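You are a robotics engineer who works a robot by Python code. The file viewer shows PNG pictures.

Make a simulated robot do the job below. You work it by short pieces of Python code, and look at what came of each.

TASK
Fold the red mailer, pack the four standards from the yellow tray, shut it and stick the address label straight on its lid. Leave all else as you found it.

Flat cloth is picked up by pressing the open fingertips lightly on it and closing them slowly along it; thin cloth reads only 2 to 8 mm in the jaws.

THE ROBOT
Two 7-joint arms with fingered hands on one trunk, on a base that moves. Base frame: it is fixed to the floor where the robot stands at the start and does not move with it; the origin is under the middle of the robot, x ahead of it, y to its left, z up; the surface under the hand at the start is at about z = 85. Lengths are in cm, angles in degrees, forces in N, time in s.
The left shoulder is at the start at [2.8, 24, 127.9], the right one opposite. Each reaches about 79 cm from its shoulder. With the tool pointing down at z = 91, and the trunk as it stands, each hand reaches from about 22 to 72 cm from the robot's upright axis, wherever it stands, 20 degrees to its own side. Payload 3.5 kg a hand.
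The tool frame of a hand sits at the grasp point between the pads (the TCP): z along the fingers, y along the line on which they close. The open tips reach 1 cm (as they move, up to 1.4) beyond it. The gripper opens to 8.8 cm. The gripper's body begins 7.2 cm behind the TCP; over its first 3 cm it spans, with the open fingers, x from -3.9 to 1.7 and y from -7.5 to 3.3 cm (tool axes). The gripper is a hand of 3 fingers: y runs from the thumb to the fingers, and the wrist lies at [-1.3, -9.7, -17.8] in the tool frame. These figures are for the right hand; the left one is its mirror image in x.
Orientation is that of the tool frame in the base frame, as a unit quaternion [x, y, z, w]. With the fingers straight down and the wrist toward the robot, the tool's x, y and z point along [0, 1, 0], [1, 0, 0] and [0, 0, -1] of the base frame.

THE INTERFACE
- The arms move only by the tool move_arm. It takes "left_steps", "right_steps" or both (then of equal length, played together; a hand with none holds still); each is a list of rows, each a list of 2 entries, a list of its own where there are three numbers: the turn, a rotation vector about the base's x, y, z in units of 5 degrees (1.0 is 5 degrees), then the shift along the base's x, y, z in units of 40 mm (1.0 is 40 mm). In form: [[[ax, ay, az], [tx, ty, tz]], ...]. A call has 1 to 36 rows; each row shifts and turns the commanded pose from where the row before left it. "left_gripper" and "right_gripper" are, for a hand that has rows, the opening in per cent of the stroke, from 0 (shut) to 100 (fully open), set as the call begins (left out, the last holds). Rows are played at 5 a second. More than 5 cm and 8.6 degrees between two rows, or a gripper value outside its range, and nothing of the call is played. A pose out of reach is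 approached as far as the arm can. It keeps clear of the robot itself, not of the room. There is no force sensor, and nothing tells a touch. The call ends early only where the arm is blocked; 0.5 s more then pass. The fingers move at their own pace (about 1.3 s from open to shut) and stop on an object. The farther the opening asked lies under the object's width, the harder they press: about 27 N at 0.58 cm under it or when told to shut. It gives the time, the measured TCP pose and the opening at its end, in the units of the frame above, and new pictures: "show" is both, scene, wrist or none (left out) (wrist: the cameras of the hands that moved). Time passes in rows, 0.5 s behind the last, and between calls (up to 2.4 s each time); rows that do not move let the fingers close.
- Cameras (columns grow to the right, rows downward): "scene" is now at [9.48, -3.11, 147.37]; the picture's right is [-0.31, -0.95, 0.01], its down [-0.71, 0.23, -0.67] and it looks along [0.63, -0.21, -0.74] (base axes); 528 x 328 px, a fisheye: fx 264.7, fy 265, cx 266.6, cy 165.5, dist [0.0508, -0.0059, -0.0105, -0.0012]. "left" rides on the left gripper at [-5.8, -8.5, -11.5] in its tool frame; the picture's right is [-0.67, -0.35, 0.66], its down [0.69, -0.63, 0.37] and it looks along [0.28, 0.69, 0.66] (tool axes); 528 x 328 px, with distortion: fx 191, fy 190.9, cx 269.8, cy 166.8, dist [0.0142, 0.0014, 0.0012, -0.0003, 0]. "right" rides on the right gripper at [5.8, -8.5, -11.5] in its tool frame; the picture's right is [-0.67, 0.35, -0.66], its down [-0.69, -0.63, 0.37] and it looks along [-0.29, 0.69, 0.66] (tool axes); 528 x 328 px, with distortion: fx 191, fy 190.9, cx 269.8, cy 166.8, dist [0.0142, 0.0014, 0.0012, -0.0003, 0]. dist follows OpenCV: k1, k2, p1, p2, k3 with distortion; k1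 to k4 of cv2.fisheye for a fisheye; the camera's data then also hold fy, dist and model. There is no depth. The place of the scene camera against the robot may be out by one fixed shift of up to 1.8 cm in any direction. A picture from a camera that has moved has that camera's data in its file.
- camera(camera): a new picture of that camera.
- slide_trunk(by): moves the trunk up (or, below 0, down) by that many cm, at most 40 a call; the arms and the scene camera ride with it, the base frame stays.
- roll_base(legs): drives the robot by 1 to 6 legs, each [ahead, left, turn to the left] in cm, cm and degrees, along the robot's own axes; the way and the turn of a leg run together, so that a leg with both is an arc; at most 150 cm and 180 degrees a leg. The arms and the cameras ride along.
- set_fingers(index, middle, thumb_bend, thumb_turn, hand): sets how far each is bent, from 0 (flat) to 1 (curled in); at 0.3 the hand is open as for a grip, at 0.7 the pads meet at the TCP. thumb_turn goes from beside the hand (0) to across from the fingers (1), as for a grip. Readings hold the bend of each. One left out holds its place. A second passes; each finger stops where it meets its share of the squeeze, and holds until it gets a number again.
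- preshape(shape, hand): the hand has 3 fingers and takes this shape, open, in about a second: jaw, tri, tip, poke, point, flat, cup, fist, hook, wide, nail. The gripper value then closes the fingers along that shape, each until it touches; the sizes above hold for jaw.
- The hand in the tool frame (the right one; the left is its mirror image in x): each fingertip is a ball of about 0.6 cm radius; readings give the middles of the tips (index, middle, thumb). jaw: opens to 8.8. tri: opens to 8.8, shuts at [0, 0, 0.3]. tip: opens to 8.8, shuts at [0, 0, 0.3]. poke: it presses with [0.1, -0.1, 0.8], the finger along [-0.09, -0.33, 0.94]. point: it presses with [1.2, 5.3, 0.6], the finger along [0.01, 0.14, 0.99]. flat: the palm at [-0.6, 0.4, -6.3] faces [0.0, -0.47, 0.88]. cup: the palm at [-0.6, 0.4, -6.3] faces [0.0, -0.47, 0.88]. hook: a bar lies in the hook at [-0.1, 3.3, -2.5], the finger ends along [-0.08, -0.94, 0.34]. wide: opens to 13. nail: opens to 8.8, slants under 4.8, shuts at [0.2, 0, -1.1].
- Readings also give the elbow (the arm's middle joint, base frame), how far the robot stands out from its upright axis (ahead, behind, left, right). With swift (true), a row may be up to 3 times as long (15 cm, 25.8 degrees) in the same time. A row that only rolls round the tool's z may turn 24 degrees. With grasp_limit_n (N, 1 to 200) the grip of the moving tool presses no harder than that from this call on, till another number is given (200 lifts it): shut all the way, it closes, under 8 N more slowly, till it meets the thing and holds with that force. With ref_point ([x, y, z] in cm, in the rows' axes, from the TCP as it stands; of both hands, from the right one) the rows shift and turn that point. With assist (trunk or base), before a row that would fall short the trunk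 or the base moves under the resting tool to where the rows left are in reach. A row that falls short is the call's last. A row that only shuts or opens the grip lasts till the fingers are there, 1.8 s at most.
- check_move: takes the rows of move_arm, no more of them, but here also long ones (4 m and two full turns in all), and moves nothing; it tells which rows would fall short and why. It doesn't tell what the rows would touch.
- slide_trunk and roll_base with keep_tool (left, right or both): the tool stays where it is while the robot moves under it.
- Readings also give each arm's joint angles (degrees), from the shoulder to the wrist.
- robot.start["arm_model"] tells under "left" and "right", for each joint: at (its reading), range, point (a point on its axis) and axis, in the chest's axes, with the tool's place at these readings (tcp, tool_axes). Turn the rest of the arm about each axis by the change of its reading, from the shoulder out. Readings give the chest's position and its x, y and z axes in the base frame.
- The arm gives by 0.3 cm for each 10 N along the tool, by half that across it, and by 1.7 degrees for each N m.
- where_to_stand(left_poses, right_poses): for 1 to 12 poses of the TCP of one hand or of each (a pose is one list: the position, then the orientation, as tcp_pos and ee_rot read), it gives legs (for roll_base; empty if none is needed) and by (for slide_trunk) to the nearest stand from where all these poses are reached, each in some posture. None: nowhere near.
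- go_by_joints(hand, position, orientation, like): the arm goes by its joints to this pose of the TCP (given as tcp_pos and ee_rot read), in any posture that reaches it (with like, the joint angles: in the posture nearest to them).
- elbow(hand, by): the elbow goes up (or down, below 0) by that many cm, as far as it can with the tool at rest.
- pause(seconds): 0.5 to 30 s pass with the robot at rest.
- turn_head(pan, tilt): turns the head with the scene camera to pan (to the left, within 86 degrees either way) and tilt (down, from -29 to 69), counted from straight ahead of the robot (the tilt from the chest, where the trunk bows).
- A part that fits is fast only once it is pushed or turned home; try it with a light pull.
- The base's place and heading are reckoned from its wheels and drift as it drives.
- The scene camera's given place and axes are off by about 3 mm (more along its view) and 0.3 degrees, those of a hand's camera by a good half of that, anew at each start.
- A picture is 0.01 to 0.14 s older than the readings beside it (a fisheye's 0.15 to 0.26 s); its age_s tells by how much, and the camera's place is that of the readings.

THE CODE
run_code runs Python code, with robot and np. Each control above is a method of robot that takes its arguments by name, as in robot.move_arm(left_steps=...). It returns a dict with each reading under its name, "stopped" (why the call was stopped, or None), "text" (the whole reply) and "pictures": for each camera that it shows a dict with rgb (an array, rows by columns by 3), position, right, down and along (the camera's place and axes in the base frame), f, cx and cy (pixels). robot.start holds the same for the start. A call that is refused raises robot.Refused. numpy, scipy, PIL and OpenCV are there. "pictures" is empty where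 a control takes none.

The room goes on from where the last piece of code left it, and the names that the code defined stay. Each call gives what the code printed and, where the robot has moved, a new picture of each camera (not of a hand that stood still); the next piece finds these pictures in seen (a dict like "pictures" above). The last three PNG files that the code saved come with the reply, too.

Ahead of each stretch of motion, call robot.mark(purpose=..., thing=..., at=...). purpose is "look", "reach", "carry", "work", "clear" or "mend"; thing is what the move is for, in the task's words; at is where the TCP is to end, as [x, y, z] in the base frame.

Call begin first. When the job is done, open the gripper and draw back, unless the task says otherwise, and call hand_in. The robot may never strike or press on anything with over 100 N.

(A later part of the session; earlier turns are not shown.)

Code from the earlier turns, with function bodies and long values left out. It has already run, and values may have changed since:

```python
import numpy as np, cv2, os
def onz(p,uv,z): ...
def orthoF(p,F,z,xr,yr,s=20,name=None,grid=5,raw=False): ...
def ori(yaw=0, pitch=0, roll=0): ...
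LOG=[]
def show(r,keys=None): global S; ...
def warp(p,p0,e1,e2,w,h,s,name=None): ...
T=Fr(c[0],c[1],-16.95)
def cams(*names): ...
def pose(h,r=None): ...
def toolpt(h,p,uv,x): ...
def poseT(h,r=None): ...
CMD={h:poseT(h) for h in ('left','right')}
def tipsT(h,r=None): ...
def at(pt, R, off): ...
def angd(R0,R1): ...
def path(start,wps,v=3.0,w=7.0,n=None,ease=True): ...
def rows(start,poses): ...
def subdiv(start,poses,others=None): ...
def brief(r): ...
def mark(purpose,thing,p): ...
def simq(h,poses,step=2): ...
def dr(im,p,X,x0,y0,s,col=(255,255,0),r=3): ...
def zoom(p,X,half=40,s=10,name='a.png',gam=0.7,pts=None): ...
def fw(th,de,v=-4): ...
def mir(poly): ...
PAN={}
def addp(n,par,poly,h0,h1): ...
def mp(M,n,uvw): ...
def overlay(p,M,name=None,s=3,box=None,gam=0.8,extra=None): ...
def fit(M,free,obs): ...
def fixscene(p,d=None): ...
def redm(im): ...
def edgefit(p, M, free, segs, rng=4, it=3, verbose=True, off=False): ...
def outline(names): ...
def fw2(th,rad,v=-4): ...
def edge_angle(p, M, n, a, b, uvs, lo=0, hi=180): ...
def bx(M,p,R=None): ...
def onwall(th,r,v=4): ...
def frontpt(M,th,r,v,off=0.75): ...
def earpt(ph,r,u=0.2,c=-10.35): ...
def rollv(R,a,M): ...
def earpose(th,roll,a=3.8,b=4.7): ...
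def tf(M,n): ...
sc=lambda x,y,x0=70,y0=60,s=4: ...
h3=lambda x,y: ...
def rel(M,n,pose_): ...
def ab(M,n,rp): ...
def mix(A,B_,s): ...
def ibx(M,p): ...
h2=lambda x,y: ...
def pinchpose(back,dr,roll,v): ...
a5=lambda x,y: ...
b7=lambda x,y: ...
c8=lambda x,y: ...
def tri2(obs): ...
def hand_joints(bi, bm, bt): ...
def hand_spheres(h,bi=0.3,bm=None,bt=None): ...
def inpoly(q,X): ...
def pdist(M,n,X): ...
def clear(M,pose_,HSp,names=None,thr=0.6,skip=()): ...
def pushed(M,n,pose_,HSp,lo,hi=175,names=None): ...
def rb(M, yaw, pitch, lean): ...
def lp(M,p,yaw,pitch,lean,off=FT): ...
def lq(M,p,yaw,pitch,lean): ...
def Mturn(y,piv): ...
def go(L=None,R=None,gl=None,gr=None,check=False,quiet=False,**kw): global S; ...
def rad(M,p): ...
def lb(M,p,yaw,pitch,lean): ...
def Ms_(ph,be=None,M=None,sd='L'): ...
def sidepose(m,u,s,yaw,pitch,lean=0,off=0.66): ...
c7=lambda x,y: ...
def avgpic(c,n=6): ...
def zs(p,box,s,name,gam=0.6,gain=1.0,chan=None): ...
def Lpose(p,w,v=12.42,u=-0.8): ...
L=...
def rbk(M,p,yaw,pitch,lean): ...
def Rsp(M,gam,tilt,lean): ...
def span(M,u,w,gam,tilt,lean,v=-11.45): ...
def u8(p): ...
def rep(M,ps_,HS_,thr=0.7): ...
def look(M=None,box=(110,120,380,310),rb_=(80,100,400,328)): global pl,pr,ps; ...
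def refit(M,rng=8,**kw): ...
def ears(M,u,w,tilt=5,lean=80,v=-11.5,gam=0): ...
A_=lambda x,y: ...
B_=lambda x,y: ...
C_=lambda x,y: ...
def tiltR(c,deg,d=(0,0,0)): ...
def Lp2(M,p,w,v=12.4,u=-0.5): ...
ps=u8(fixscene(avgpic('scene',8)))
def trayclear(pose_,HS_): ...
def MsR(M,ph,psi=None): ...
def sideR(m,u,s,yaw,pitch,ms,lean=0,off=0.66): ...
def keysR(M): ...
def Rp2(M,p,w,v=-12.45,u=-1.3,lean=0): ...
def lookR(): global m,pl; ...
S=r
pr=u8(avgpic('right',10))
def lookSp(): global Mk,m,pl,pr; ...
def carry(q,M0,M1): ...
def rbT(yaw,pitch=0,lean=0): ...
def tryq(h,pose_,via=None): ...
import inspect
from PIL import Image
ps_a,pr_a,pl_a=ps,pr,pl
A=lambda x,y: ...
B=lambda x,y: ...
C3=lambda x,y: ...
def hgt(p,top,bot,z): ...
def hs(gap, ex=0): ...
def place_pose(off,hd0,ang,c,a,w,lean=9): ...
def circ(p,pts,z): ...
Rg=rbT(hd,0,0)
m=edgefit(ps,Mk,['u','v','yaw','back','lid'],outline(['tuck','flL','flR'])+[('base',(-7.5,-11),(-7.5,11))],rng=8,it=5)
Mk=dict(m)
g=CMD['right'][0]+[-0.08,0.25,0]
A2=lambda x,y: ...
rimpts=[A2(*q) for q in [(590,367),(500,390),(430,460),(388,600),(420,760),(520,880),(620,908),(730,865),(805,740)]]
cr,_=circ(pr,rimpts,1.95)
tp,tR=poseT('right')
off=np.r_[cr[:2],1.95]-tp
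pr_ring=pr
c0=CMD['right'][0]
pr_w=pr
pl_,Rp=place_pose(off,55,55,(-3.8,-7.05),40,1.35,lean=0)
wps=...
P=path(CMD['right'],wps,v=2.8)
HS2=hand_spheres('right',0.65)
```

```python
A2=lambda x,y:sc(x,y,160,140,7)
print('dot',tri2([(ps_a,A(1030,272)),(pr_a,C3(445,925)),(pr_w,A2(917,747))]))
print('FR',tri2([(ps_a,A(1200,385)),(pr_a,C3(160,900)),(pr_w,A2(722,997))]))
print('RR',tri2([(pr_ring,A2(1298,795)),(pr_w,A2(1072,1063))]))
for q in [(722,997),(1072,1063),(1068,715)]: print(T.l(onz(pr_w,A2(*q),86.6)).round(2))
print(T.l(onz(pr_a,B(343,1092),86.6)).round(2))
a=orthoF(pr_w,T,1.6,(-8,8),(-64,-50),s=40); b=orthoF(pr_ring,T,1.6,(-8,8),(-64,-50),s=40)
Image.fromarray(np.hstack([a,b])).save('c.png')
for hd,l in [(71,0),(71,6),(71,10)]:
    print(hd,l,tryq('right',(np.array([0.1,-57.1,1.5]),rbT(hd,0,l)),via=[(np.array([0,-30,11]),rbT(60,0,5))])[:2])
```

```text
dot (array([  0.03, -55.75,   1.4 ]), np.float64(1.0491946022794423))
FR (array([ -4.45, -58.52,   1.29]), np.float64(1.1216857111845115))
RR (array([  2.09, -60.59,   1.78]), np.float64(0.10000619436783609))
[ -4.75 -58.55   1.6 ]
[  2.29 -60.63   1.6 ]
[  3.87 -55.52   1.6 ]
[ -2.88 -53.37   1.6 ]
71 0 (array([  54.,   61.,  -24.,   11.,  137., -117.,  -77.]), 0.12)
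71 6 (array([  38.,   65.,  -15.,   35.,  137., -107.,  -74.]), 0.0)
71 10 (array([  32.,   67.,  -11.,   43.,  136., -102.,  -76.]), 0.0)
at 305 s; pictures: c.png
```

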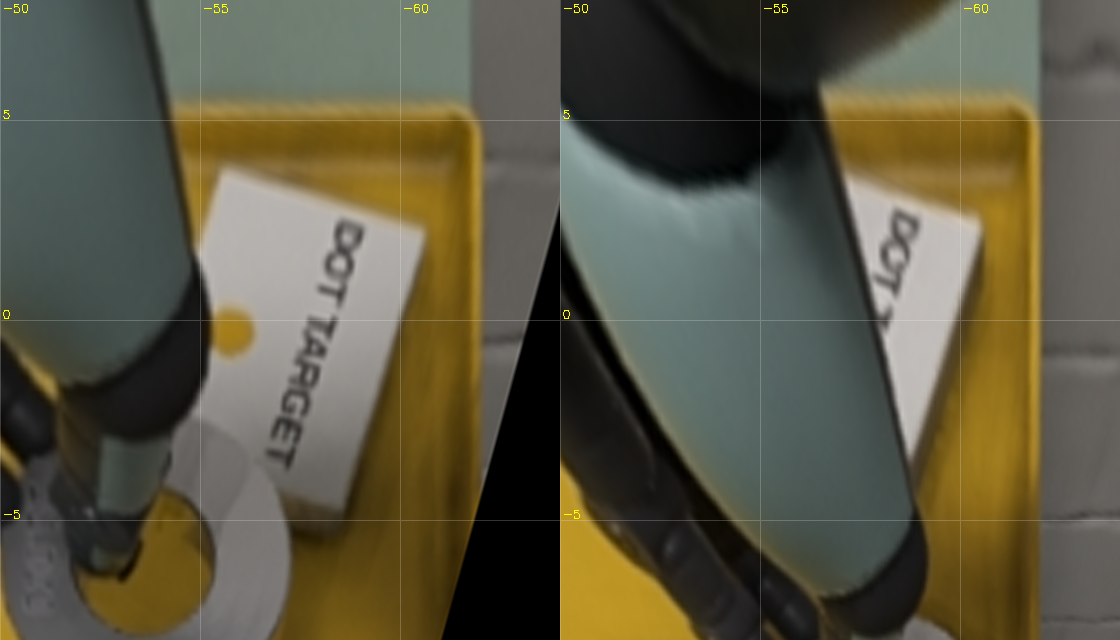

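```python
c0,R0=CMD['right']
mark('clear','ring gauge',c0+[0,0,6])
r=go(R=[CMD['right']]*3+path(CMD['right'],[(c0+[0,0,6.0],R0)],n=4),gr=17,quiet=True); print(r['right_finger_gap'])
hd=72.5; dR=np.array([np.cos(np.radians(hd)),np.sin(np.radians(hd)),0]); Rg=rbT(hd,0,9)
g=np.array([-0.15,-57.0,1.35])+0.2*dR
wps=[(c0+[0,-2,9.5],rbT(43,0,1)),(np.array([0.8,-16,11.3]),rbT(50,0,4)),(g+[0,9,7.5],rbT(69,0,9)),(g+[0,0.5,4.3],Rg),(g+[0,0,3.0],Rg)]
P=path(CMD['right'],wps,v=3.8)
print([clear(Mk,q,hs(6.5),thr=0.8) for q in P])
mark('reach','dot target (standard)',g)
r=go(R=P,gr=50)
look(); m=edgefit(ps,Mk,['u','v','yaw','back','lid'],outline(['tuck','flL','flR'])+[('base',(-7.5,-11),(-7.5,11))],rng=8,it=5)
orthoF(ps,T,1.5,(-6,12),(-13,14),s=28,name='b.png'); zs(pr,(100,100,400,328),5,'a.png',gam=0.7)
orthoF(pr,T,1.5,(-8,8),(-64,-50),s=40,name='c.png');
```

```text
2.26
[[], [], [], [], [], [], [], [], [], [], [], [], [], [], [], [], []]
t 312.5 stopped: None
left tcp [ 7.85 23.86 16.16] err [ 0.04 -0.07  0.16] ang 0.7 gap 0.0 q [ 23.  31.  12.  96. 123. -69. -42.]
    tips [[7.59, 23.04, 16.12], [8.91, 24.08, 16.16], [8.01, 23.86, 16.0]] bend [0.7, 0.71, 0.7, 1.0]
right tcp [ -0.15 -57.05   4.52] err [-0.06 -0.24  0.17] ang 0.1 gap 6.35 q [  31.   70.  -10.   48.  139. -106.  -70.]
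    tips [[0.65, -53.25, 4.09], [1.92, -53.68, 4.32], [-1.31, -60.7, 4.24]] bend [0.4, 0.41, 0.42, 0.99]
{'u': 3.14, 'v': 0.88, 'yaw': 0.81, 'back': 88.98, 'lid': -6.94} n 132 rms 0.41 [0. 0. 0.]
at 313 s; pictures: scene, right, b.png, a.png, c.png
```

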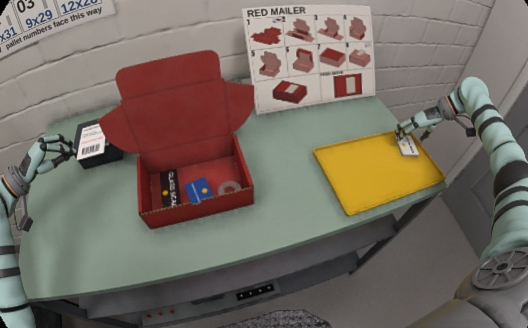

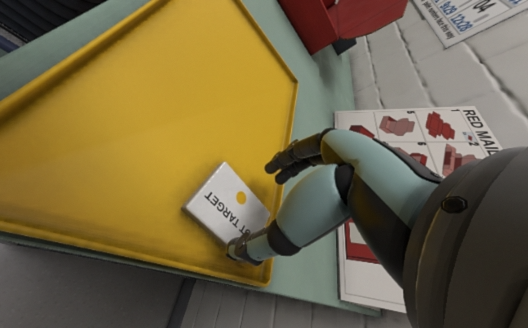

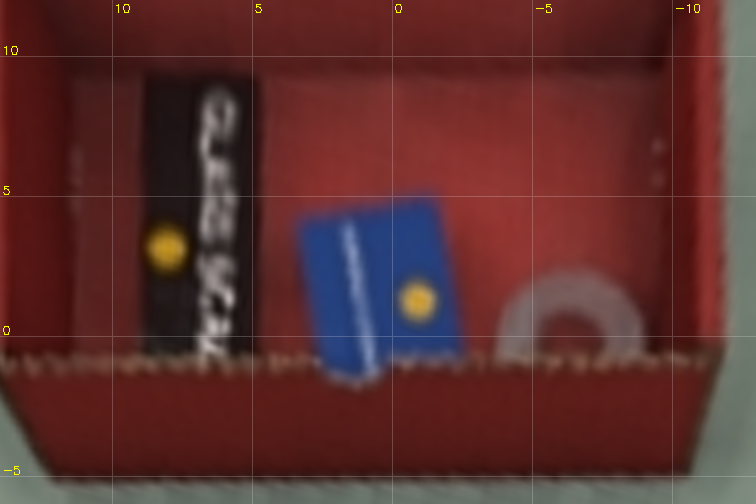

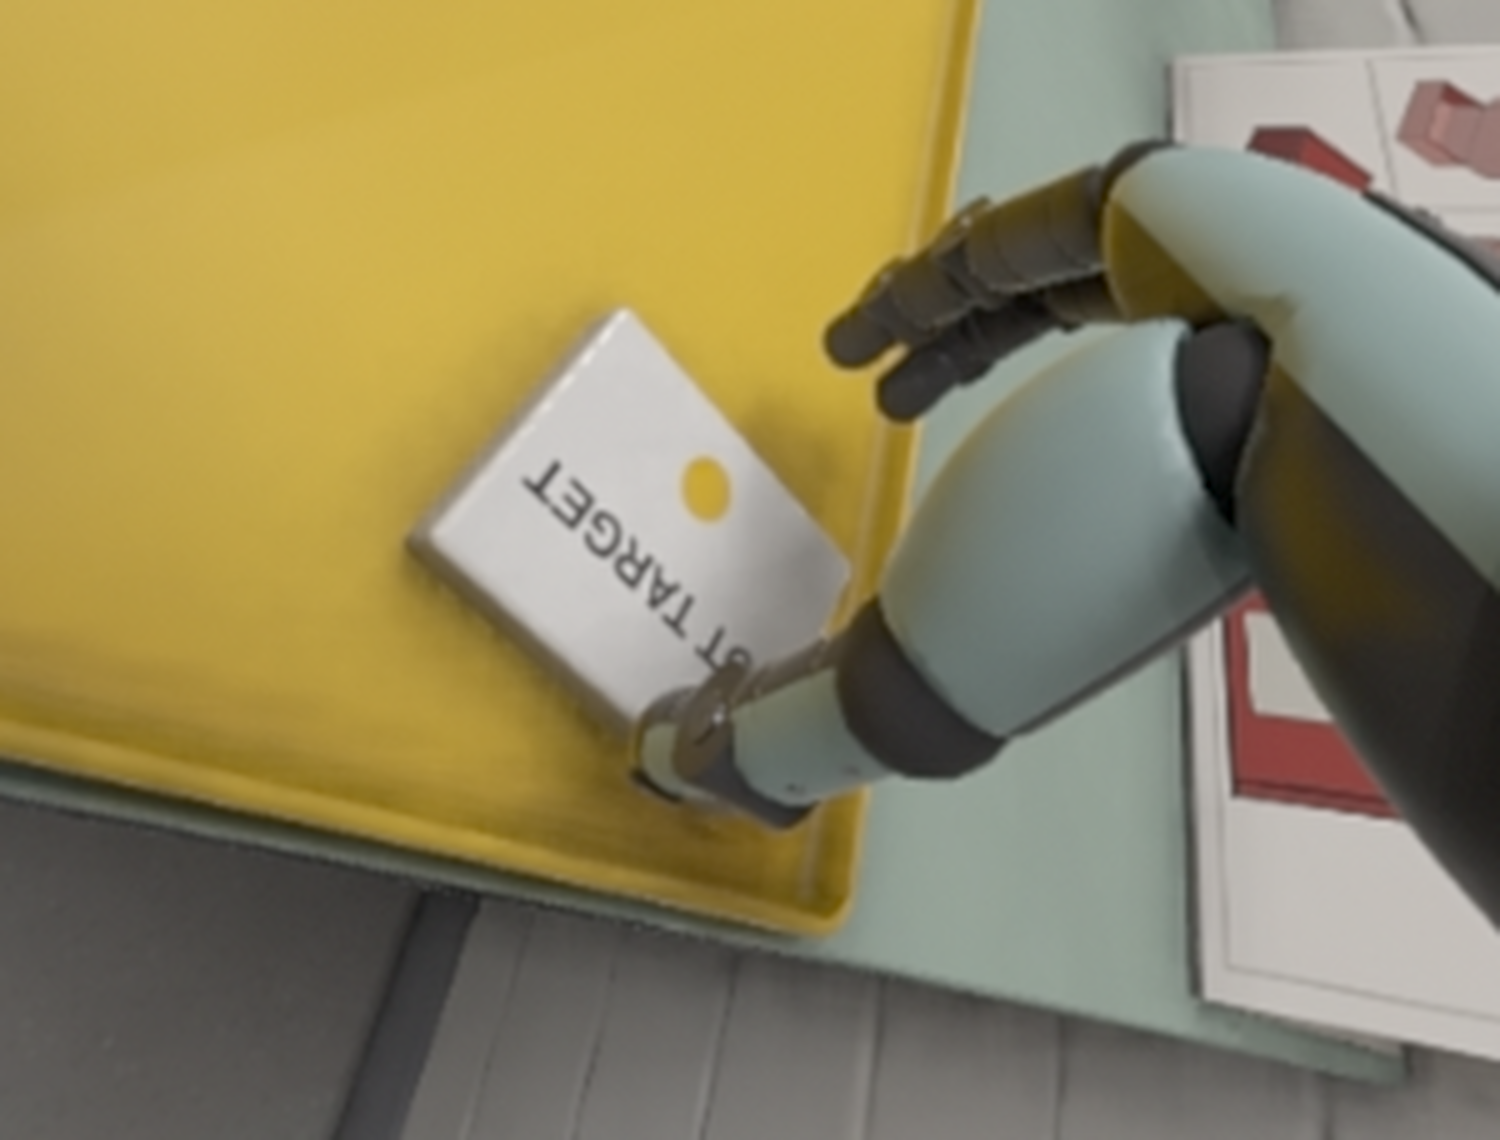

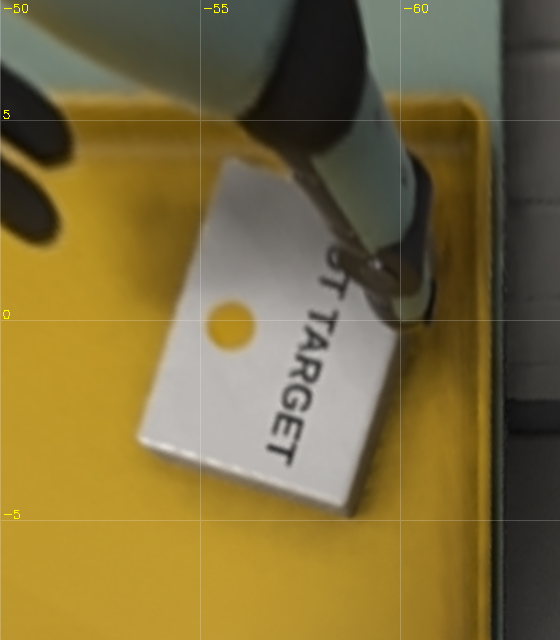

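```python
Mk=dict(m)
g=CMD['right'][0]+[-0.08,-0.1,0]; g[2]=1.33
r=go(R=path(CMD['right'],[(g,Rg)],n=3),quiet=True); print(poseT('right')[0],tipsT('right').round(2))
r=go(R=[CMD['right']]*4,gr=0,grasp_limit_n=12)
look(); zs(pr,(160,140,360,300),7,'a.png',gam=0.7)
```

```text
[ -0.2  -57.06   1.37] [[  0.58 -53.26   0.96]
 [  1.85 -53.69   1.19]
 [ -1.36 -60.72   1.07]]
t 317.3 stopped: None
left tcp [ 7.85 23.87 16.15] err [ 0.04 -0.06  0.15] ang 0.7 gap 0.0 q [ 23.  31.  12.  96. 123. -69. -42.]
    tips [[7.6, 23.05, 16.11], [8.92, 24.1, 16.15], [8.02, 23.88, 15.99]] bend [0.7, 0.71, 0.7, 1.0]
right tcp [ -0.17 -57.02   1.4 ] err [-0.   -0.11  0.07] ang 0.2 gap 4.95 q [  32.   66.  -10.   44.  136. -104.  -74.]
    tips [[0.31, -53.93, 1.04], [1.64, -54.26, 1.31], [-1.06, -60.02, 1.26]] bend [0.47, 0.47, 0.49, 1.0]
at 318 s; pictures: scene, right, a.png
```

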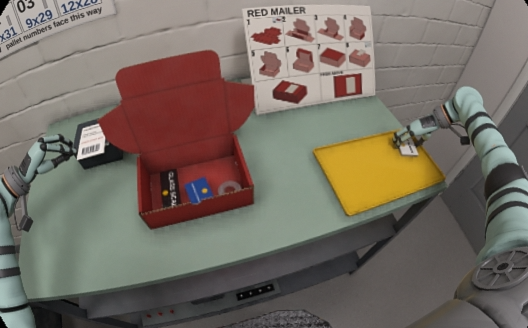

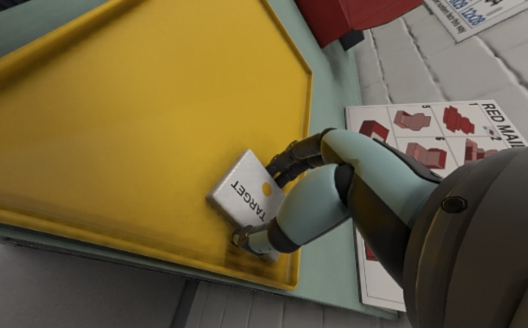

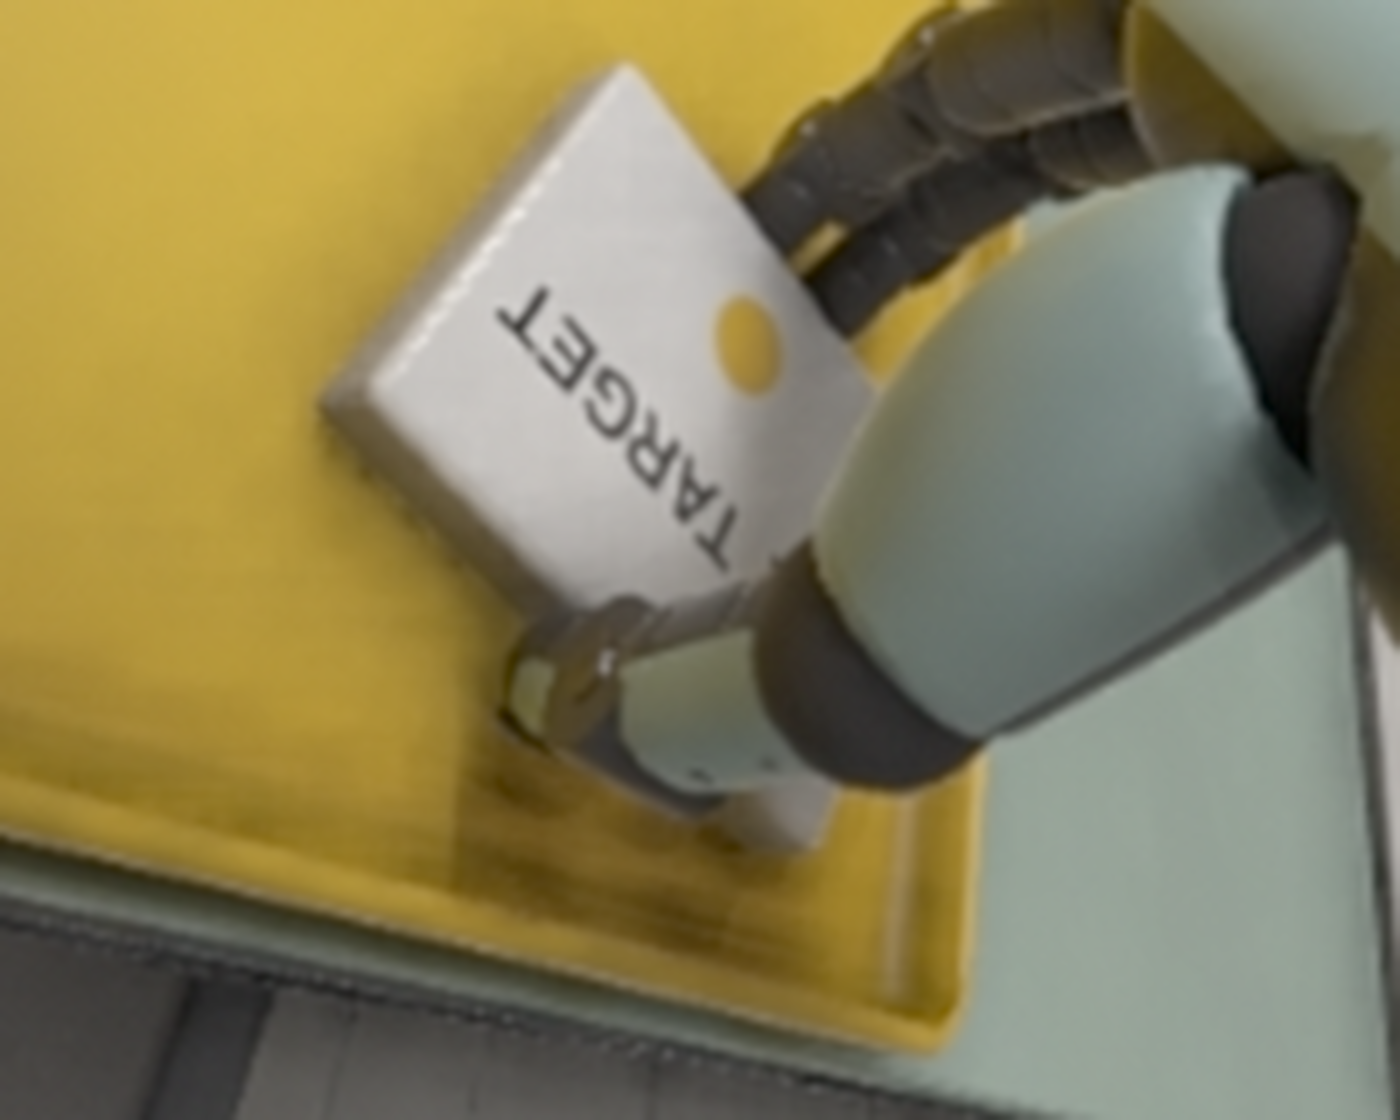

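```python
K=np.array([T.l(onz(pr,A2(*q),86.52)) for q in [(628,62),(365,390),(815,848)]]); print(K.round(2))
cen=(K[0]+K[2])/2; ang=np.degrees(np.arctan2(*(K[2]-K[1])[[1,0]])); tp,tR=poseT('right'); off=cen-tp; print(cen,ang,off)
pl_,Rp=place_pose(off,72.5,-17.5,(3.2,-6.0),-1,1.1); print(pl_)
c0=CMD['right'][0]
wps=[(c0+[0,0.4,3.5],Rg),(np.array([1.0,-44,9.5]),rbT(77,0,9)),(np.array([4.6,-18,11.0]),rbT(88,0,9)),(pl_+[-0.5,-1.2,8.8],Rp),(pl_+[-0.05,0.3,4.5],Rp),(pl_+[0.1,0.2,0],Rp)]
P=path(CMD['right'],wps,v=3.2)
for q in P[-9:]: print(q[0].round(1),clear(Mk,q,hs(5.0),thr=1.2))
mark('carry','dot target into the mailer',pl_)
r=go(R=P)
look(); overlay(pr,Mk,'a.png',s=3); overlay(ps,Mk,'b.png',s=5,box=(110,60,330,250))
```

```text
[[ -2.78 -53.19   1.52]
 [ -4.51 -58.3    1.52]
 [  2.51 -60.54   1.52]]
[ -0.13 -56.87   1.52] -17.709102128946412 [0.04 0.16 0.12]
[ 6.44 -5.24  1.1 ]
[  4.8 -16.5  11. ] []
[  5.2 -12.8  10.8] []
[ 5.5 -9.5 10.5] []
[ 5.8 -7.2 10.1] []
[ 6.1 -5.9  9.3] []
[ 6.3 -5.1  7. ] ['inR/thumbD 1.14']
[ 6.4 -4.9  4.8] ['spR/thumbM 1.05', 'inR/thumbM 0.95']
[ 6.5 -5.   3. ] ['ebR/thumbM 0.99', 'spR/thumbP 0.73', 'inR/thumbP 0.64']
[ 6.5 -5.   1.1] ['base/indexD -0.08', 'ebR/thumbP 0.80', 'sideR/thumbP 1.15', 'spR/thumbP 0.98', 'inR/thumbP 0.56', 'table/indexD 0.20']
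t 322.7 stopped: None
left tcp [ 7.88 23.86 16.26] err [ 0.07 -0.07  0.26] ang 0.5 gap 0.0 q [ 22.  31.  12.  96. 123. -69. -41.]
    tips [[7.63, 23.04, 16.22], [8.94, 24.09, 16.26], [8.04, 23.86, 16.1]] bend [0.7, 0.71, 0.7, 1.0]
right tcp [ 6.47 -4.93  1.32] err [-0.07  0.1   0.22] ang 0.1 gap 4.76 q [ 53.  32. -42.  84.  97. -79. -26.]
    tips [[5.98, -1.86, 0.97], [7.39, -1.76, 1.22], [6.51, -8.05, 1.18]] bend [0.47, 0.47, 0.51, 1.0]
at 323 s; pictures: scene, right, a.png, b.png
```

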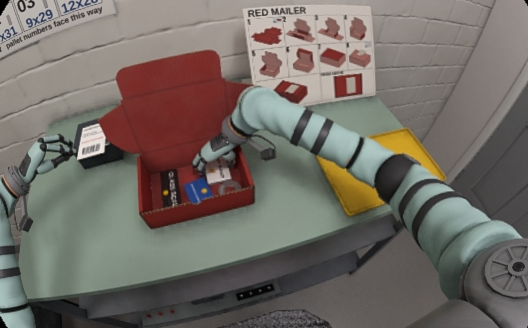

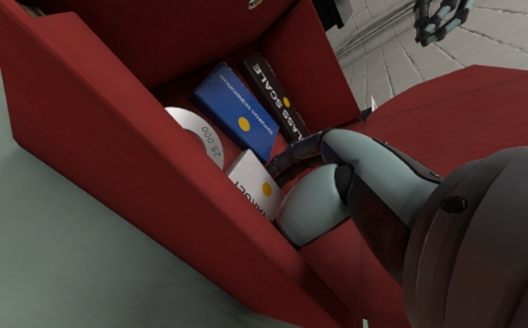

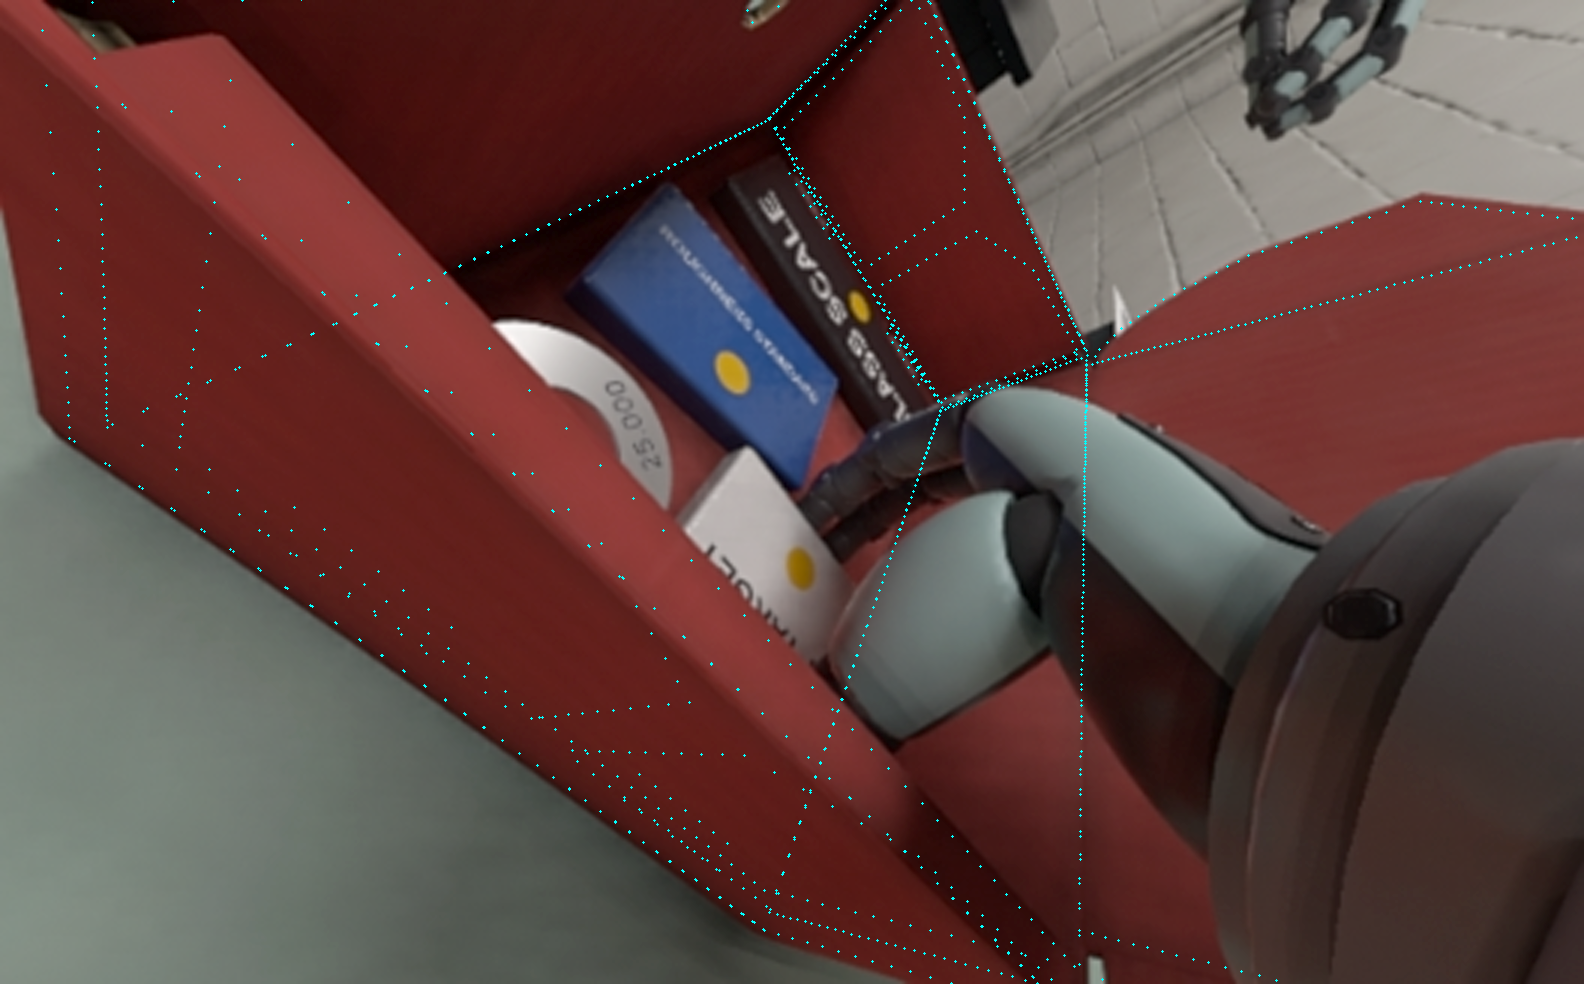

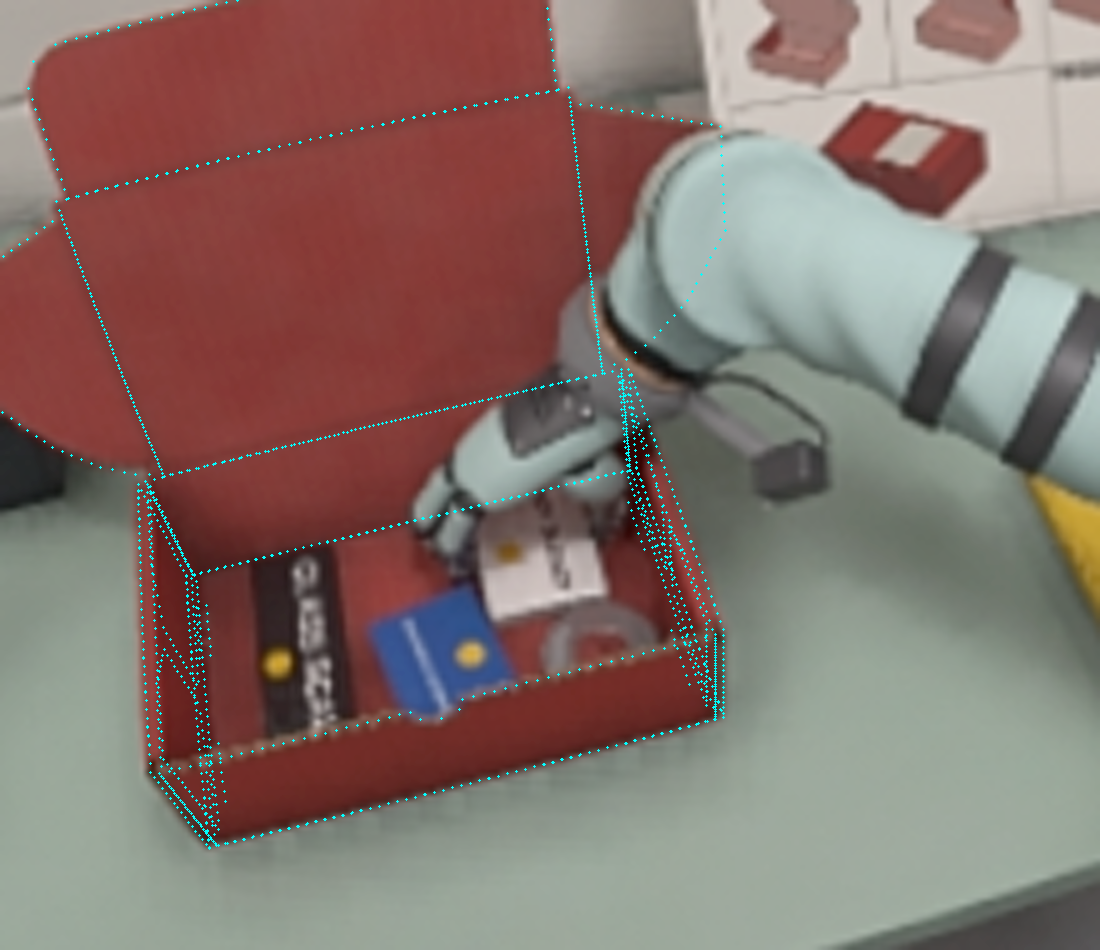

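```python
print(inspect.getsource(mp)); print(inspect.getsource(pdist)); print(PAN['flR']); print(PAN['lid']); print(PAN['tuck'])
zs(pl_a,(270,130,420,230),10,'a.png',gam=0.7)
print(S['left_fingertips'])
for a in (0,90):
    M=dict(Mk,lid=0,flR=a,flL=a); print(ibx(M,mp(M,'flR',PAN['flR']['poly'])).round(2).tolist())
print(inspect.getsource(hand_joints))
```

```text
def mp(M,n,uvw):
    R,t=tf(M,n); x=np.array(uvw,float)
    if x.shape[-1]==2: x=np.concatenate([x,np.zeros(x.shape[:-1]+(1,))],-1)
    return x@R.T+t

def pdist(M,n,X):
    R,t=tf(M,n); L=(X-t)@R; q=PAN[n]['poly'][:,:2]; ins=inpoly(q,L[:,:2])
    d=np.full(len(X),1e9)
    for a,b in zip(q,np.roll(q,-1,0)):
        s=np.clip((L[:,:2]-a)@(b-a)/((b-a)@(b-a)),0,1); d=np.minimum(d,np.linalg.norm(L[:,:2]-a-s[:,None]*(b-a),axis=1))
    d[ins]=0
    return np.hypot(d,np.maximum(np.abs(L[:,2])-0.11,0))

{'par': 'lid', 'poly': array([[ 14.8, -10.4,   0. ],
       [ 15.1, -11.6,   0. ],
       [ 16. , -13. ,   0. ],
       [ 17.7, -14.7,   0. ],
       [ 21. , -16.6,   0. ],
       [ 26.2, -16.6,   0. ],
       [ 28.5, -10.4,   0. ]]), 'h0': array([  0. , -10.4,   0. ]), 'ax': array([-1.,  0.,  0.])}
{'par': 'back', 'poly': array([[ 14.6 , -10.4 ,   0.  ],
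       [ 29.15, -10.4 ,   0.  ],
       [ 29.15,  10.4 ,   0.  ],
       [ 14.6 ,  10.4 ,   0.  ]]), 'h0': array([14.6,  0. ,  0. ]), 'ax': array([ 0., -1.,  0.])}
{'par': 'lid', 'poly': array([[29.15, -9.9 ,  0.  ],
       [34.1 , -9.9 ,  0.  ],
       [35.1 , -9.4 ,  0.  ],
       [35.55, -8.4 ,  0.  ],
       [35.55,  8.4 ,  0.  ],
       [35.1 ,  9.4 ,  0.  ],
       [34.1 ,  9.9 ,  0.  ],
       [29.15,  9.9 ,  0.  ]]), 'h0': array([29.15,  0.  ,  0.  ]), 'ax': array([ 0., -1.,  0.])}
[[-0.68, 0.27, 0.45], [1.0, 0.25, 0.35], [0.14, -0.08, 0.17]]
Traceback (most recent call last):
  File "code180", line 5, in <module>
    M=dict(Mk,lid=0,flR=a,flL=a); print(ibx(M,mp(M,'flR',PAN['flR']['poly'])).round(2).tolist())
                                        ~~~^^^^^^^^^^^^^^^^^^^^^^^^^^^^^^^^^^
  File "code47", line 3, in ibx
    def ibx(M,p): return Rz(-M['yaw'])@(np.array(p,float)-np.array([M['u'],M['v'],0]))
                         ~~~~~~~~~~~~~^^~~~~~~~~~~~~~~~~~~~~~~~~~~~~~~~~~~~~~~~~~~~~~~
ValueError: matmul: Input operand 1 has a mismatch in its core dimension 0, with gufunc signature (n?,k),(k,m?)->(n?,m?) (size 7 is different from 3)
at 323 s; pictures: a.png
```

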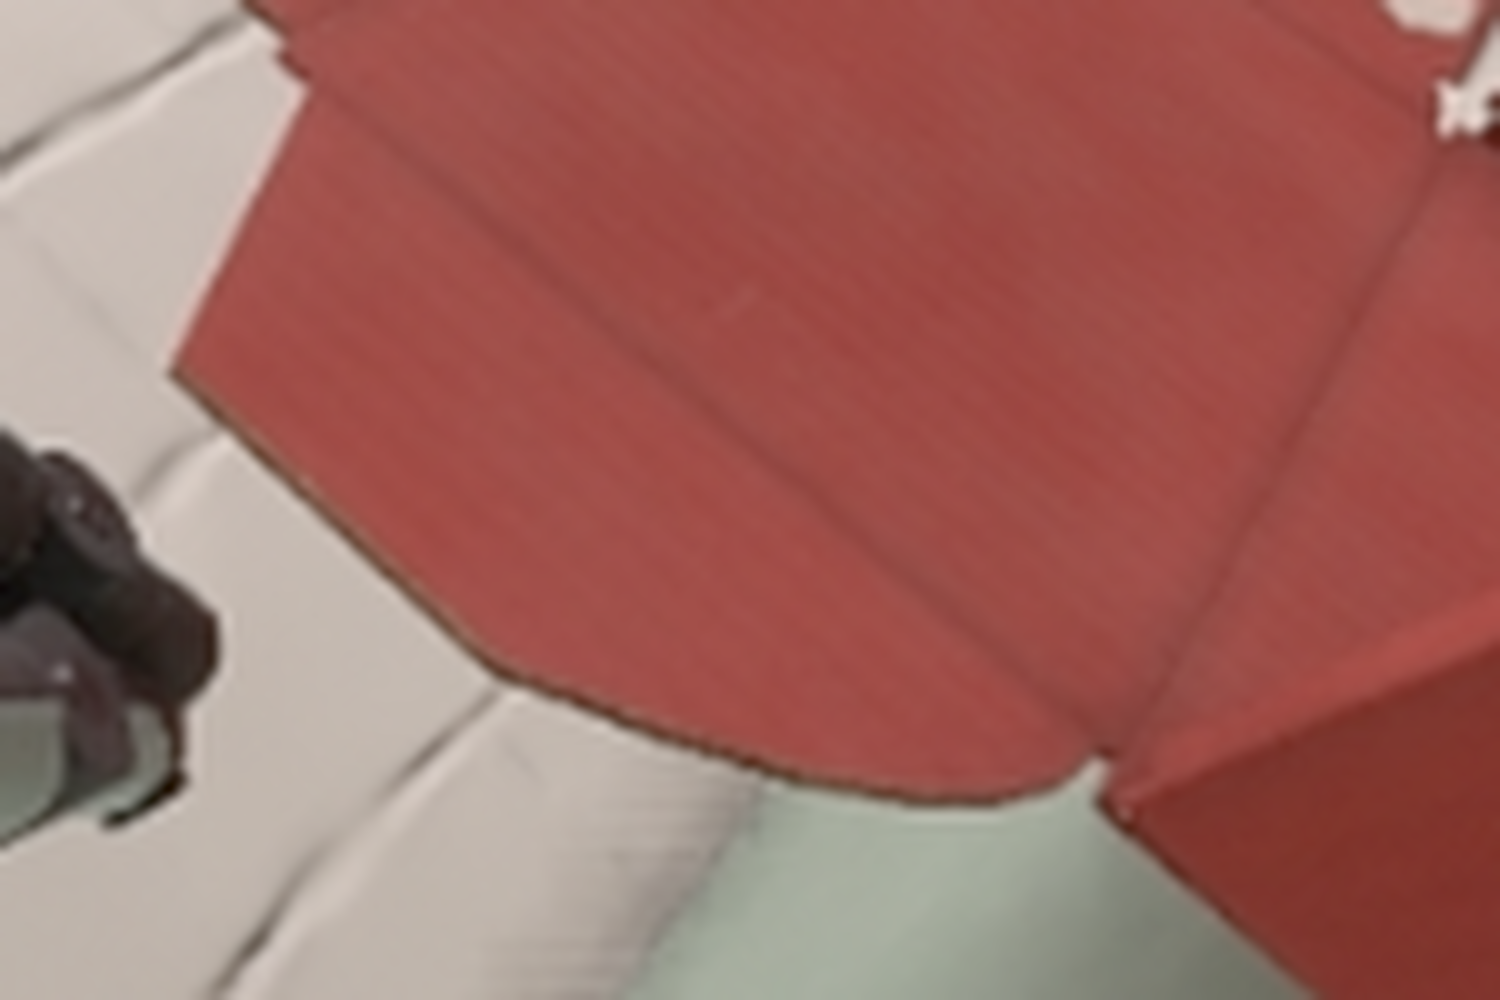

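```python
HB={h:hand_spheres(h,0.725,0.725,0.745) for h in ('left','right')}
IDX={'right':np.array([0.55,0.3,0.35]),'left':np.array([-0.55,0.3,0.35])}
SG={'left':1,'right':-1}; FL={'left':'flL','right':'flR'}
def MM(M,phi,al,tk=0): return dict(M,lid=phi+90-M['back'],flL=al,flR=al,tuck=tk)
def fpt(M,h,x,d,o=0): return mp(M,FL[h],(14.6+x,SG[h]*(10.4+d),-o))
def contact(M,h,p,R,dirn,name,pen=0.0):
    N,C,r=HB[h]; lo,hi=-1.0,3.0
    s=hi
    while s>lo:
        X=p+dirn*s+C@R.T
        if (pdist(M,name,X)-r).min()<=0: break
        s-=0.02
    d=pdist(M,name,X)-r
    return p+dirn*(s-pen),s,N[d.argmin()]
def flap_pose(M0,h,phi,al,hd,pit,xc=9.3,dc=4.7,a0=62,pen=0.0,verbose=False):
    R=rb(M0,-SG[h]*hd,pit,0)
    M=MM(M0,phi,al); a=max(al,a0); Ma=MM(M0,phi,a)
    p=fpt(Ma,h,xc,dc,0.71)-R@IDX[h]
    n=fpt(Ma,h,xc,dc,1)-fpt(Ma,h,xc,dc,0)
    if al<a0:
        p=p+fpt(M,h,xc+1.3,6.2)-fpt(Ma,h,xc+1.3,6.2); n=R@np.array([SG[h],0,0.])
    p,s,nm=contact(M,h,p,R,n,FL[h],pen)
    if verbose:
        Rf,t=tf(M,FL[h]); L=(p+R@IDX[h]-t)@Rf
        print(phi,al,'tcp',ibx(M0,p).round(2),'s %.2f'%s,nm,'tip x,d,o',np.round([L[0]-14.6,abs(L[1])-10.4,-L[2]],2),clear(M,(p,R),HB[h],thr=0.8,skip=(FL[h],)))
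    return p,R
KF=[(-8,0,30,62),(2,12,30,62),(7,25,30,62),(8,45,30,62),(8,62,30,62),(11,80,40,58),(20,93,50,55),(36,93,55,52),(52,93,55,50)]
for h in ('right',):
    for k in KF: flap_pose(Mk,h,*k,verbose=True)
for h in ('right','left'):
    W=[flap_pose(Mk,h,*k) for k in KF]
    via=[(CMD[h][0]+[0,0,9],CMD[h][1]),(bx(Mk,(4,-19,16)),rb(Mk,50,45,5))] if h=='right' else []
    for i in range(0,len(W),2): print(h,tryq(h,W[i],via=via+W[:i]))
```

```text
-8 0 tcp [ 10.56 -17.41  16.15] s 0.22 indexM tip x,d,o [9.32 6.31 1.77] []
2 12 tcp [  7.65 -17.24  16.48] s 0.18 indexM tip x,d,o [9.3  5.91 1.73] []
7 25 tcp [  5.49 -16.76  16.28] s 0.14 indexM tip x,d,o [9.29 5.51 1.58] []
8 45 tcp [  3.59 -15.53  16.  ] s 0.14 indexM tip x,d,o [9.29 5.01 1.25] []
8 62 tcp [  2.5  -14.06  15.86] s 0.14 indexM tip x,d,o [9.3  4.7  0.85] []
11 80 tcp [  1.4  -12.41  15.46] s -0.22 indexD tip x,d,o [9.3  4.7  0.49] []
20 93 tcp [  0.14 -11.31  14.35] s -0.26 indexD tip x,d,o [9.3  4.7  0.45] []
36 93 tcp [ -1.47 -11.3   12.  ] s -0.26 indexD tip x,d,o [9.3  4.7  0.45] []
52 93 tcp [ -2.42 -11.32   9.27] s -0.24 indexD tip x,d,o [9.3  4.7  0.47] []
right (array([ 23.,  18.,   0., 102.,  79., -30., -37.]), 0.0, array([-29., -32.,   6.]), array([ -3., -28.,  16.]))
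right (array([ 15.,  15.,   1., 113.,  72., -33., -30.]), 0.0, array([-34., -31.,   4.]), array([ -8., -27.,  16.]))
right (array([ 10.,  10.,  -1., 120.,  65., -35., -28.]), 0.0, array([-36., -28.,   3.]), array([-11., -25.,  16.]))
right (array([ 15.,  23.,  -5., 115.,  92., -46., -33.]), 0.0, array([-33., -35.,   5.]), array([ -8., -27.,  17.]))
right (array([ 11.,  24.,  -6., 113., 100., -51., -40.]), 0.0, array([-36., -35.,   5.]), array([ -9., -28.,  13.]))
left (array([ 23.,   7.,  10., 103.,  79., -42., -40.]), 0.0, array([-30.,  28.,   4.]), array([-4., 29., 16.]))
left (array([ 15.,   5.,   9., 115.,  75., -45., -35.]), 0.0, array([-34.,  27.,   3.]), array([-9., 29., 16.]))
left (array([ 10.,   0.,   6., 121.,  70., -45., -34.]), 0.0, array([-37.,  24.,   2.]), array([-12.,  26.,  16.]))
left (array([ 14.,  14.,   2., 116.,  91., -57., -31.]), 0.0, array([-34.,  31.,   4.]), array([-9., 28., 17.]))
left (array([  9.,  16.,   0., 114.,  97., -61., -37.]), 0.0, array([-37.,  32.,   3.]), array([-10.,  29.,  13.]))
at 323 s; pictures: none, as the robot has not moved
```

```python
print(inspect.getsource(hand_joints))
for b in (0.7,0.725): print([np.round(j,2).tolist() for j in hand_joints(b,b,b)])
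L=[(r['t'],r['right_fingertips'],r['right_shape']) for r in LOG if r.get('right_finger_gap',9)<0.05]
for x in L[-6:]: print(x)
L=[(r['t'],r['left_fingertips']) for r in LOG if r.get('left_finger_gap',9)<0.05]
for x in L[-30::6]: print(x)
```

```text
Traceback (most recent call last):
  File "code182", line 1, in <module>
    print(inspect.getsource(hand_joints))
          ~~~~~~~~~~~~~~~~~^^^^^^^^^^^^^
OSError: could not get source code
at 323 s; pictures: none, as the robot has not moved
```

```python
for b in (0.7,0.725): print([np.round(j,2).tolist() for j in hand_joints(b,b,b)])
L=[(r['t'],r['right_fingertips'],r['right_shape']) for r in LOG if r.get('right_finger_gap',9)<0.05]
for x in L[-6:]: print(x)
L=[(r['t'],r['left_fingertips']) for r in LOG if r.get('left_finger_gap',9)<0.05]
for x in L[-30::6]: print(x)
N,C,r_=HB['right']; print(C[N=='indexD'].round(2), r_[N=='indexD'])
M=MM(Mk,20,93); print([ibx(Mk,fpt(M,'right',9.3,4.7,o)).round(2) for o in (0,0.71)])
```

```text
[[[1.1, 2.1, -7.0], [0.85, 1.8, -2.65], [0.65, 0.85, -1.0], [0.5, 0.6, 0.3]], [[-0.95, 2.4, -7.1], [-0.95, 2.7, -2.4], [-0.9, 0.9, -1.0], [-0.9, 0.6, 0.3]], [[1.0, -2.5, -8.0], [0.3, -2.4, -4.1], [0.0, -0.9, -1.1], [0.0, -0.7, 0.3]]]
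[[[1.1, 2.1, -7.0], [0.85, 1.7, -2.67], [0.65, 0.68, -1.17], [0.48, 0.42, -0.08]], [[-0.95, 2.4, -7.1], [-0.95, 2.58, -2.41], [-0.9, 0.77, -1.18], [-0.89, 0.52, -0.09]], [[1.0, -2.5, -8.0], [0.3, -2.3, -4.12], [0.0, -0.7, -1.21], [0.0, -0.42, 0.09]]]
(117.8, [[0.44, 0.42, 0.41], [-0.75, 3.64, 0.37], [0.06, -0.56, 0.27]], 'fingers')
(122.3, [[0.44, 0.42, 0.41], [-0.75, 3.64, 0.37], [0.06, -0.56, 0.27]], 'fingers')
(125.0, [[0.44, 0.42, 0.41], [-0.75, 3.64, 0.37], [0.06, -0.56, 0.27]], 'fingers')
(127.1, [[0.44, 0.42, 0.41], [-0.73, 3.82, 0.41], [0.06, -0.56, 0.27]], 'fingers')
(129.7, [[0.44, 0.42, 0.41], [-0.82, 3.61, 0.42], [0.06, -0.56, 0.27]], 'fingers')
(130.8, [[0.44, 0.42, 0.41], [-0.92, 4.18, 0.21], [0.06, -0.56, 0.27]], 'fingers')
(241.7, [[-0.47, 0.36, 0.41], [1.0, 0.25, 0.35], [0.21, -0.15, 0.17]])
(264.7, [[-0.68, 0.27, 0.45], [1.0, 0.25, 0.35], [0.14, -0.08, 0.17]])
(289.7, [[-0.68, 0.27, 0.45], [1.0, 0.25, 0.35], [0.14, -0.08, 0.17]])
(312.5, [[-0.68, 0.27, 0.45], [1.0, 0.25, 0.35], [0.14, -0.08, 0.17]])
[[ 0.65  0.68 -1.17]
 [ 0.59  0.59 -0.8 ]
 [ 0.54  0.5  -0.44]
 [ 0.48  0.42 -0.08]] [0.68 0.65 0.63 0.6 ]
[array([  0.03, -10.15,  14.4 ]), array([ -0.  , -10.86,  14.39])]
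at 323 s; pictures: none, as the robot has not moved
```

```python
def beak(h):
    N,C,r=hand_spheres(h,0.7); C=C.copy()
    for nm,d in (('index',(0,-0.27,0.1)),('middle',(0,-0.3,0.05)),('thumb',(0,0.45,-0.1))):
        k=np.array([n.startswith(nm) for n in N]); C[k]+=np.clip((C[k,2:3]+5)/5.3,0,1)*np.array(d)
    return N,C,r
HB={h:beak(h) for h in ('left','right')}
IDX={'right':np.array([0.5,0.33,0.4]),'left':np.array([-0.5,0.33,0.4])}
KF=[(-8,0,30,58),(2,12,30,58),(7,25,30,58),(8,45,30,58),(8,62,30,58),(11,80,40,55),(20,93,50,52),(36,93,55,50),(52,93,55,48)]
for k in KF: flap_pose(Mk,'right',*k,verbose=True)
W={h:[flap_pose(Mk,h,*k) for k in KF] for h in ('left','right')}
pre={h:(W[h][0][0]+np.array([0.0,SG[h]*1.0,0]),W[h][0][1]) for h in W}
c0,R0=CMD['right']
up=(c0+[-0.2,0.1,7.5],R0)
PR=path(up,[(bx(Mk,(2.0,-10,13)),rb(Mk,78,12,7)),(bx(Mk,(4,-18.5,16)),rb(Mk,48,42,2)),(bx(Mk,(8,-19.3,16.2)),rb(Mk,34,55,0)),pre['right']],v=3,w=7)
PL=path(CMD['left'],[pre['left']],n=len(PR))
print(len(PR),[clear(Mk,q,hs(3),thr=0.9) for q in PR]); print([clear(Mk,q,HB['left'],thr=0.9) for q in PL])
mark('clear','dot target',up[0])
r=go(R=[CMD['right']]*3+path(CMD['right'],[up],n=5),gr=46,quiet=True); print(r['right_finger_gap'])
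go(L=PL+path(pre['left'],W['left'],n=18),R=PR+path(pre['right'],W['right'],n=18),check=True)
look(); overlay(ps,Mk,'b.png',s=5,box=(110,60,330,250)); zs(pr,(0,0,528,328),3,'a.png',gam=0.7)
```

```text
-8 0 tcp [ 10.54 -17.51  16.18] s 0.34 indexM tip x,d,o [9.32 6.42 1.83] []
2 12 tcp [  7.6  -17.3   16.51] s 0.26 indexM tip x,d,o [9.3  5.97 1.78] []
7 25 tcp [  5.43 -16.79  16.31] s 0.18 indexM tip x,d,o [9.29 5.53 1.62] []
8 45 tcp [  3.52 -15.54  16.03] s 0.16 indexM tip x,d,o [9.29 5.02 1.27] []
8 62 tcp [  2.45 -14.1   15.89] s 0.20 indexM tip x,d,o [9.3  4.7  0.91] []
11 80 tcp [  1.35 -12.63  15.5 ] s -0.00 indexD tip x,d,o [9.3  4.7  0.71] []
20 93 tcp [  0.05 -11.58  14.38] s -0.00 indexD tip x,d,o [9.3  4.7  0.71] []
36 93 tcp [ -1.56 -11.57  12.02] s -0.00 indexD tip x,d,o [9.3  4.7  0.71] []
52 93 tcp [ -2.5  -11.57   9.29] s -0.00 indexD tip x,d,o [9.3  4.7  0.71] []
14 [[], [], [], [], [], [], [], [], [], [], [], [], ['flR/indexD 0.86'], ['flR/indexM 0.85']]
[[], [], [], [], [], [], [], [], [], [], [], [], [], []]
5.89
left 32 rows; max step 1.7 cm 4.3 deg
right 32 rows; max step 2.0 cm 7.8 deg
every row is in reach
left fingertips at the last pose, as now bent (base frame): [[56.6, -21.1, 94.5], [58.1, -20.5, 94.5], [57.1, -20.5, 94.3]]
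right fingertips at the last pose, as now bent (base frame): [[52.2, -40.6, 97.0], [53.1, -41.7, 97.0], [48.7, -44.1, 91.6]]
at 326 s; pictures: scene, right, b.png, a.png
```

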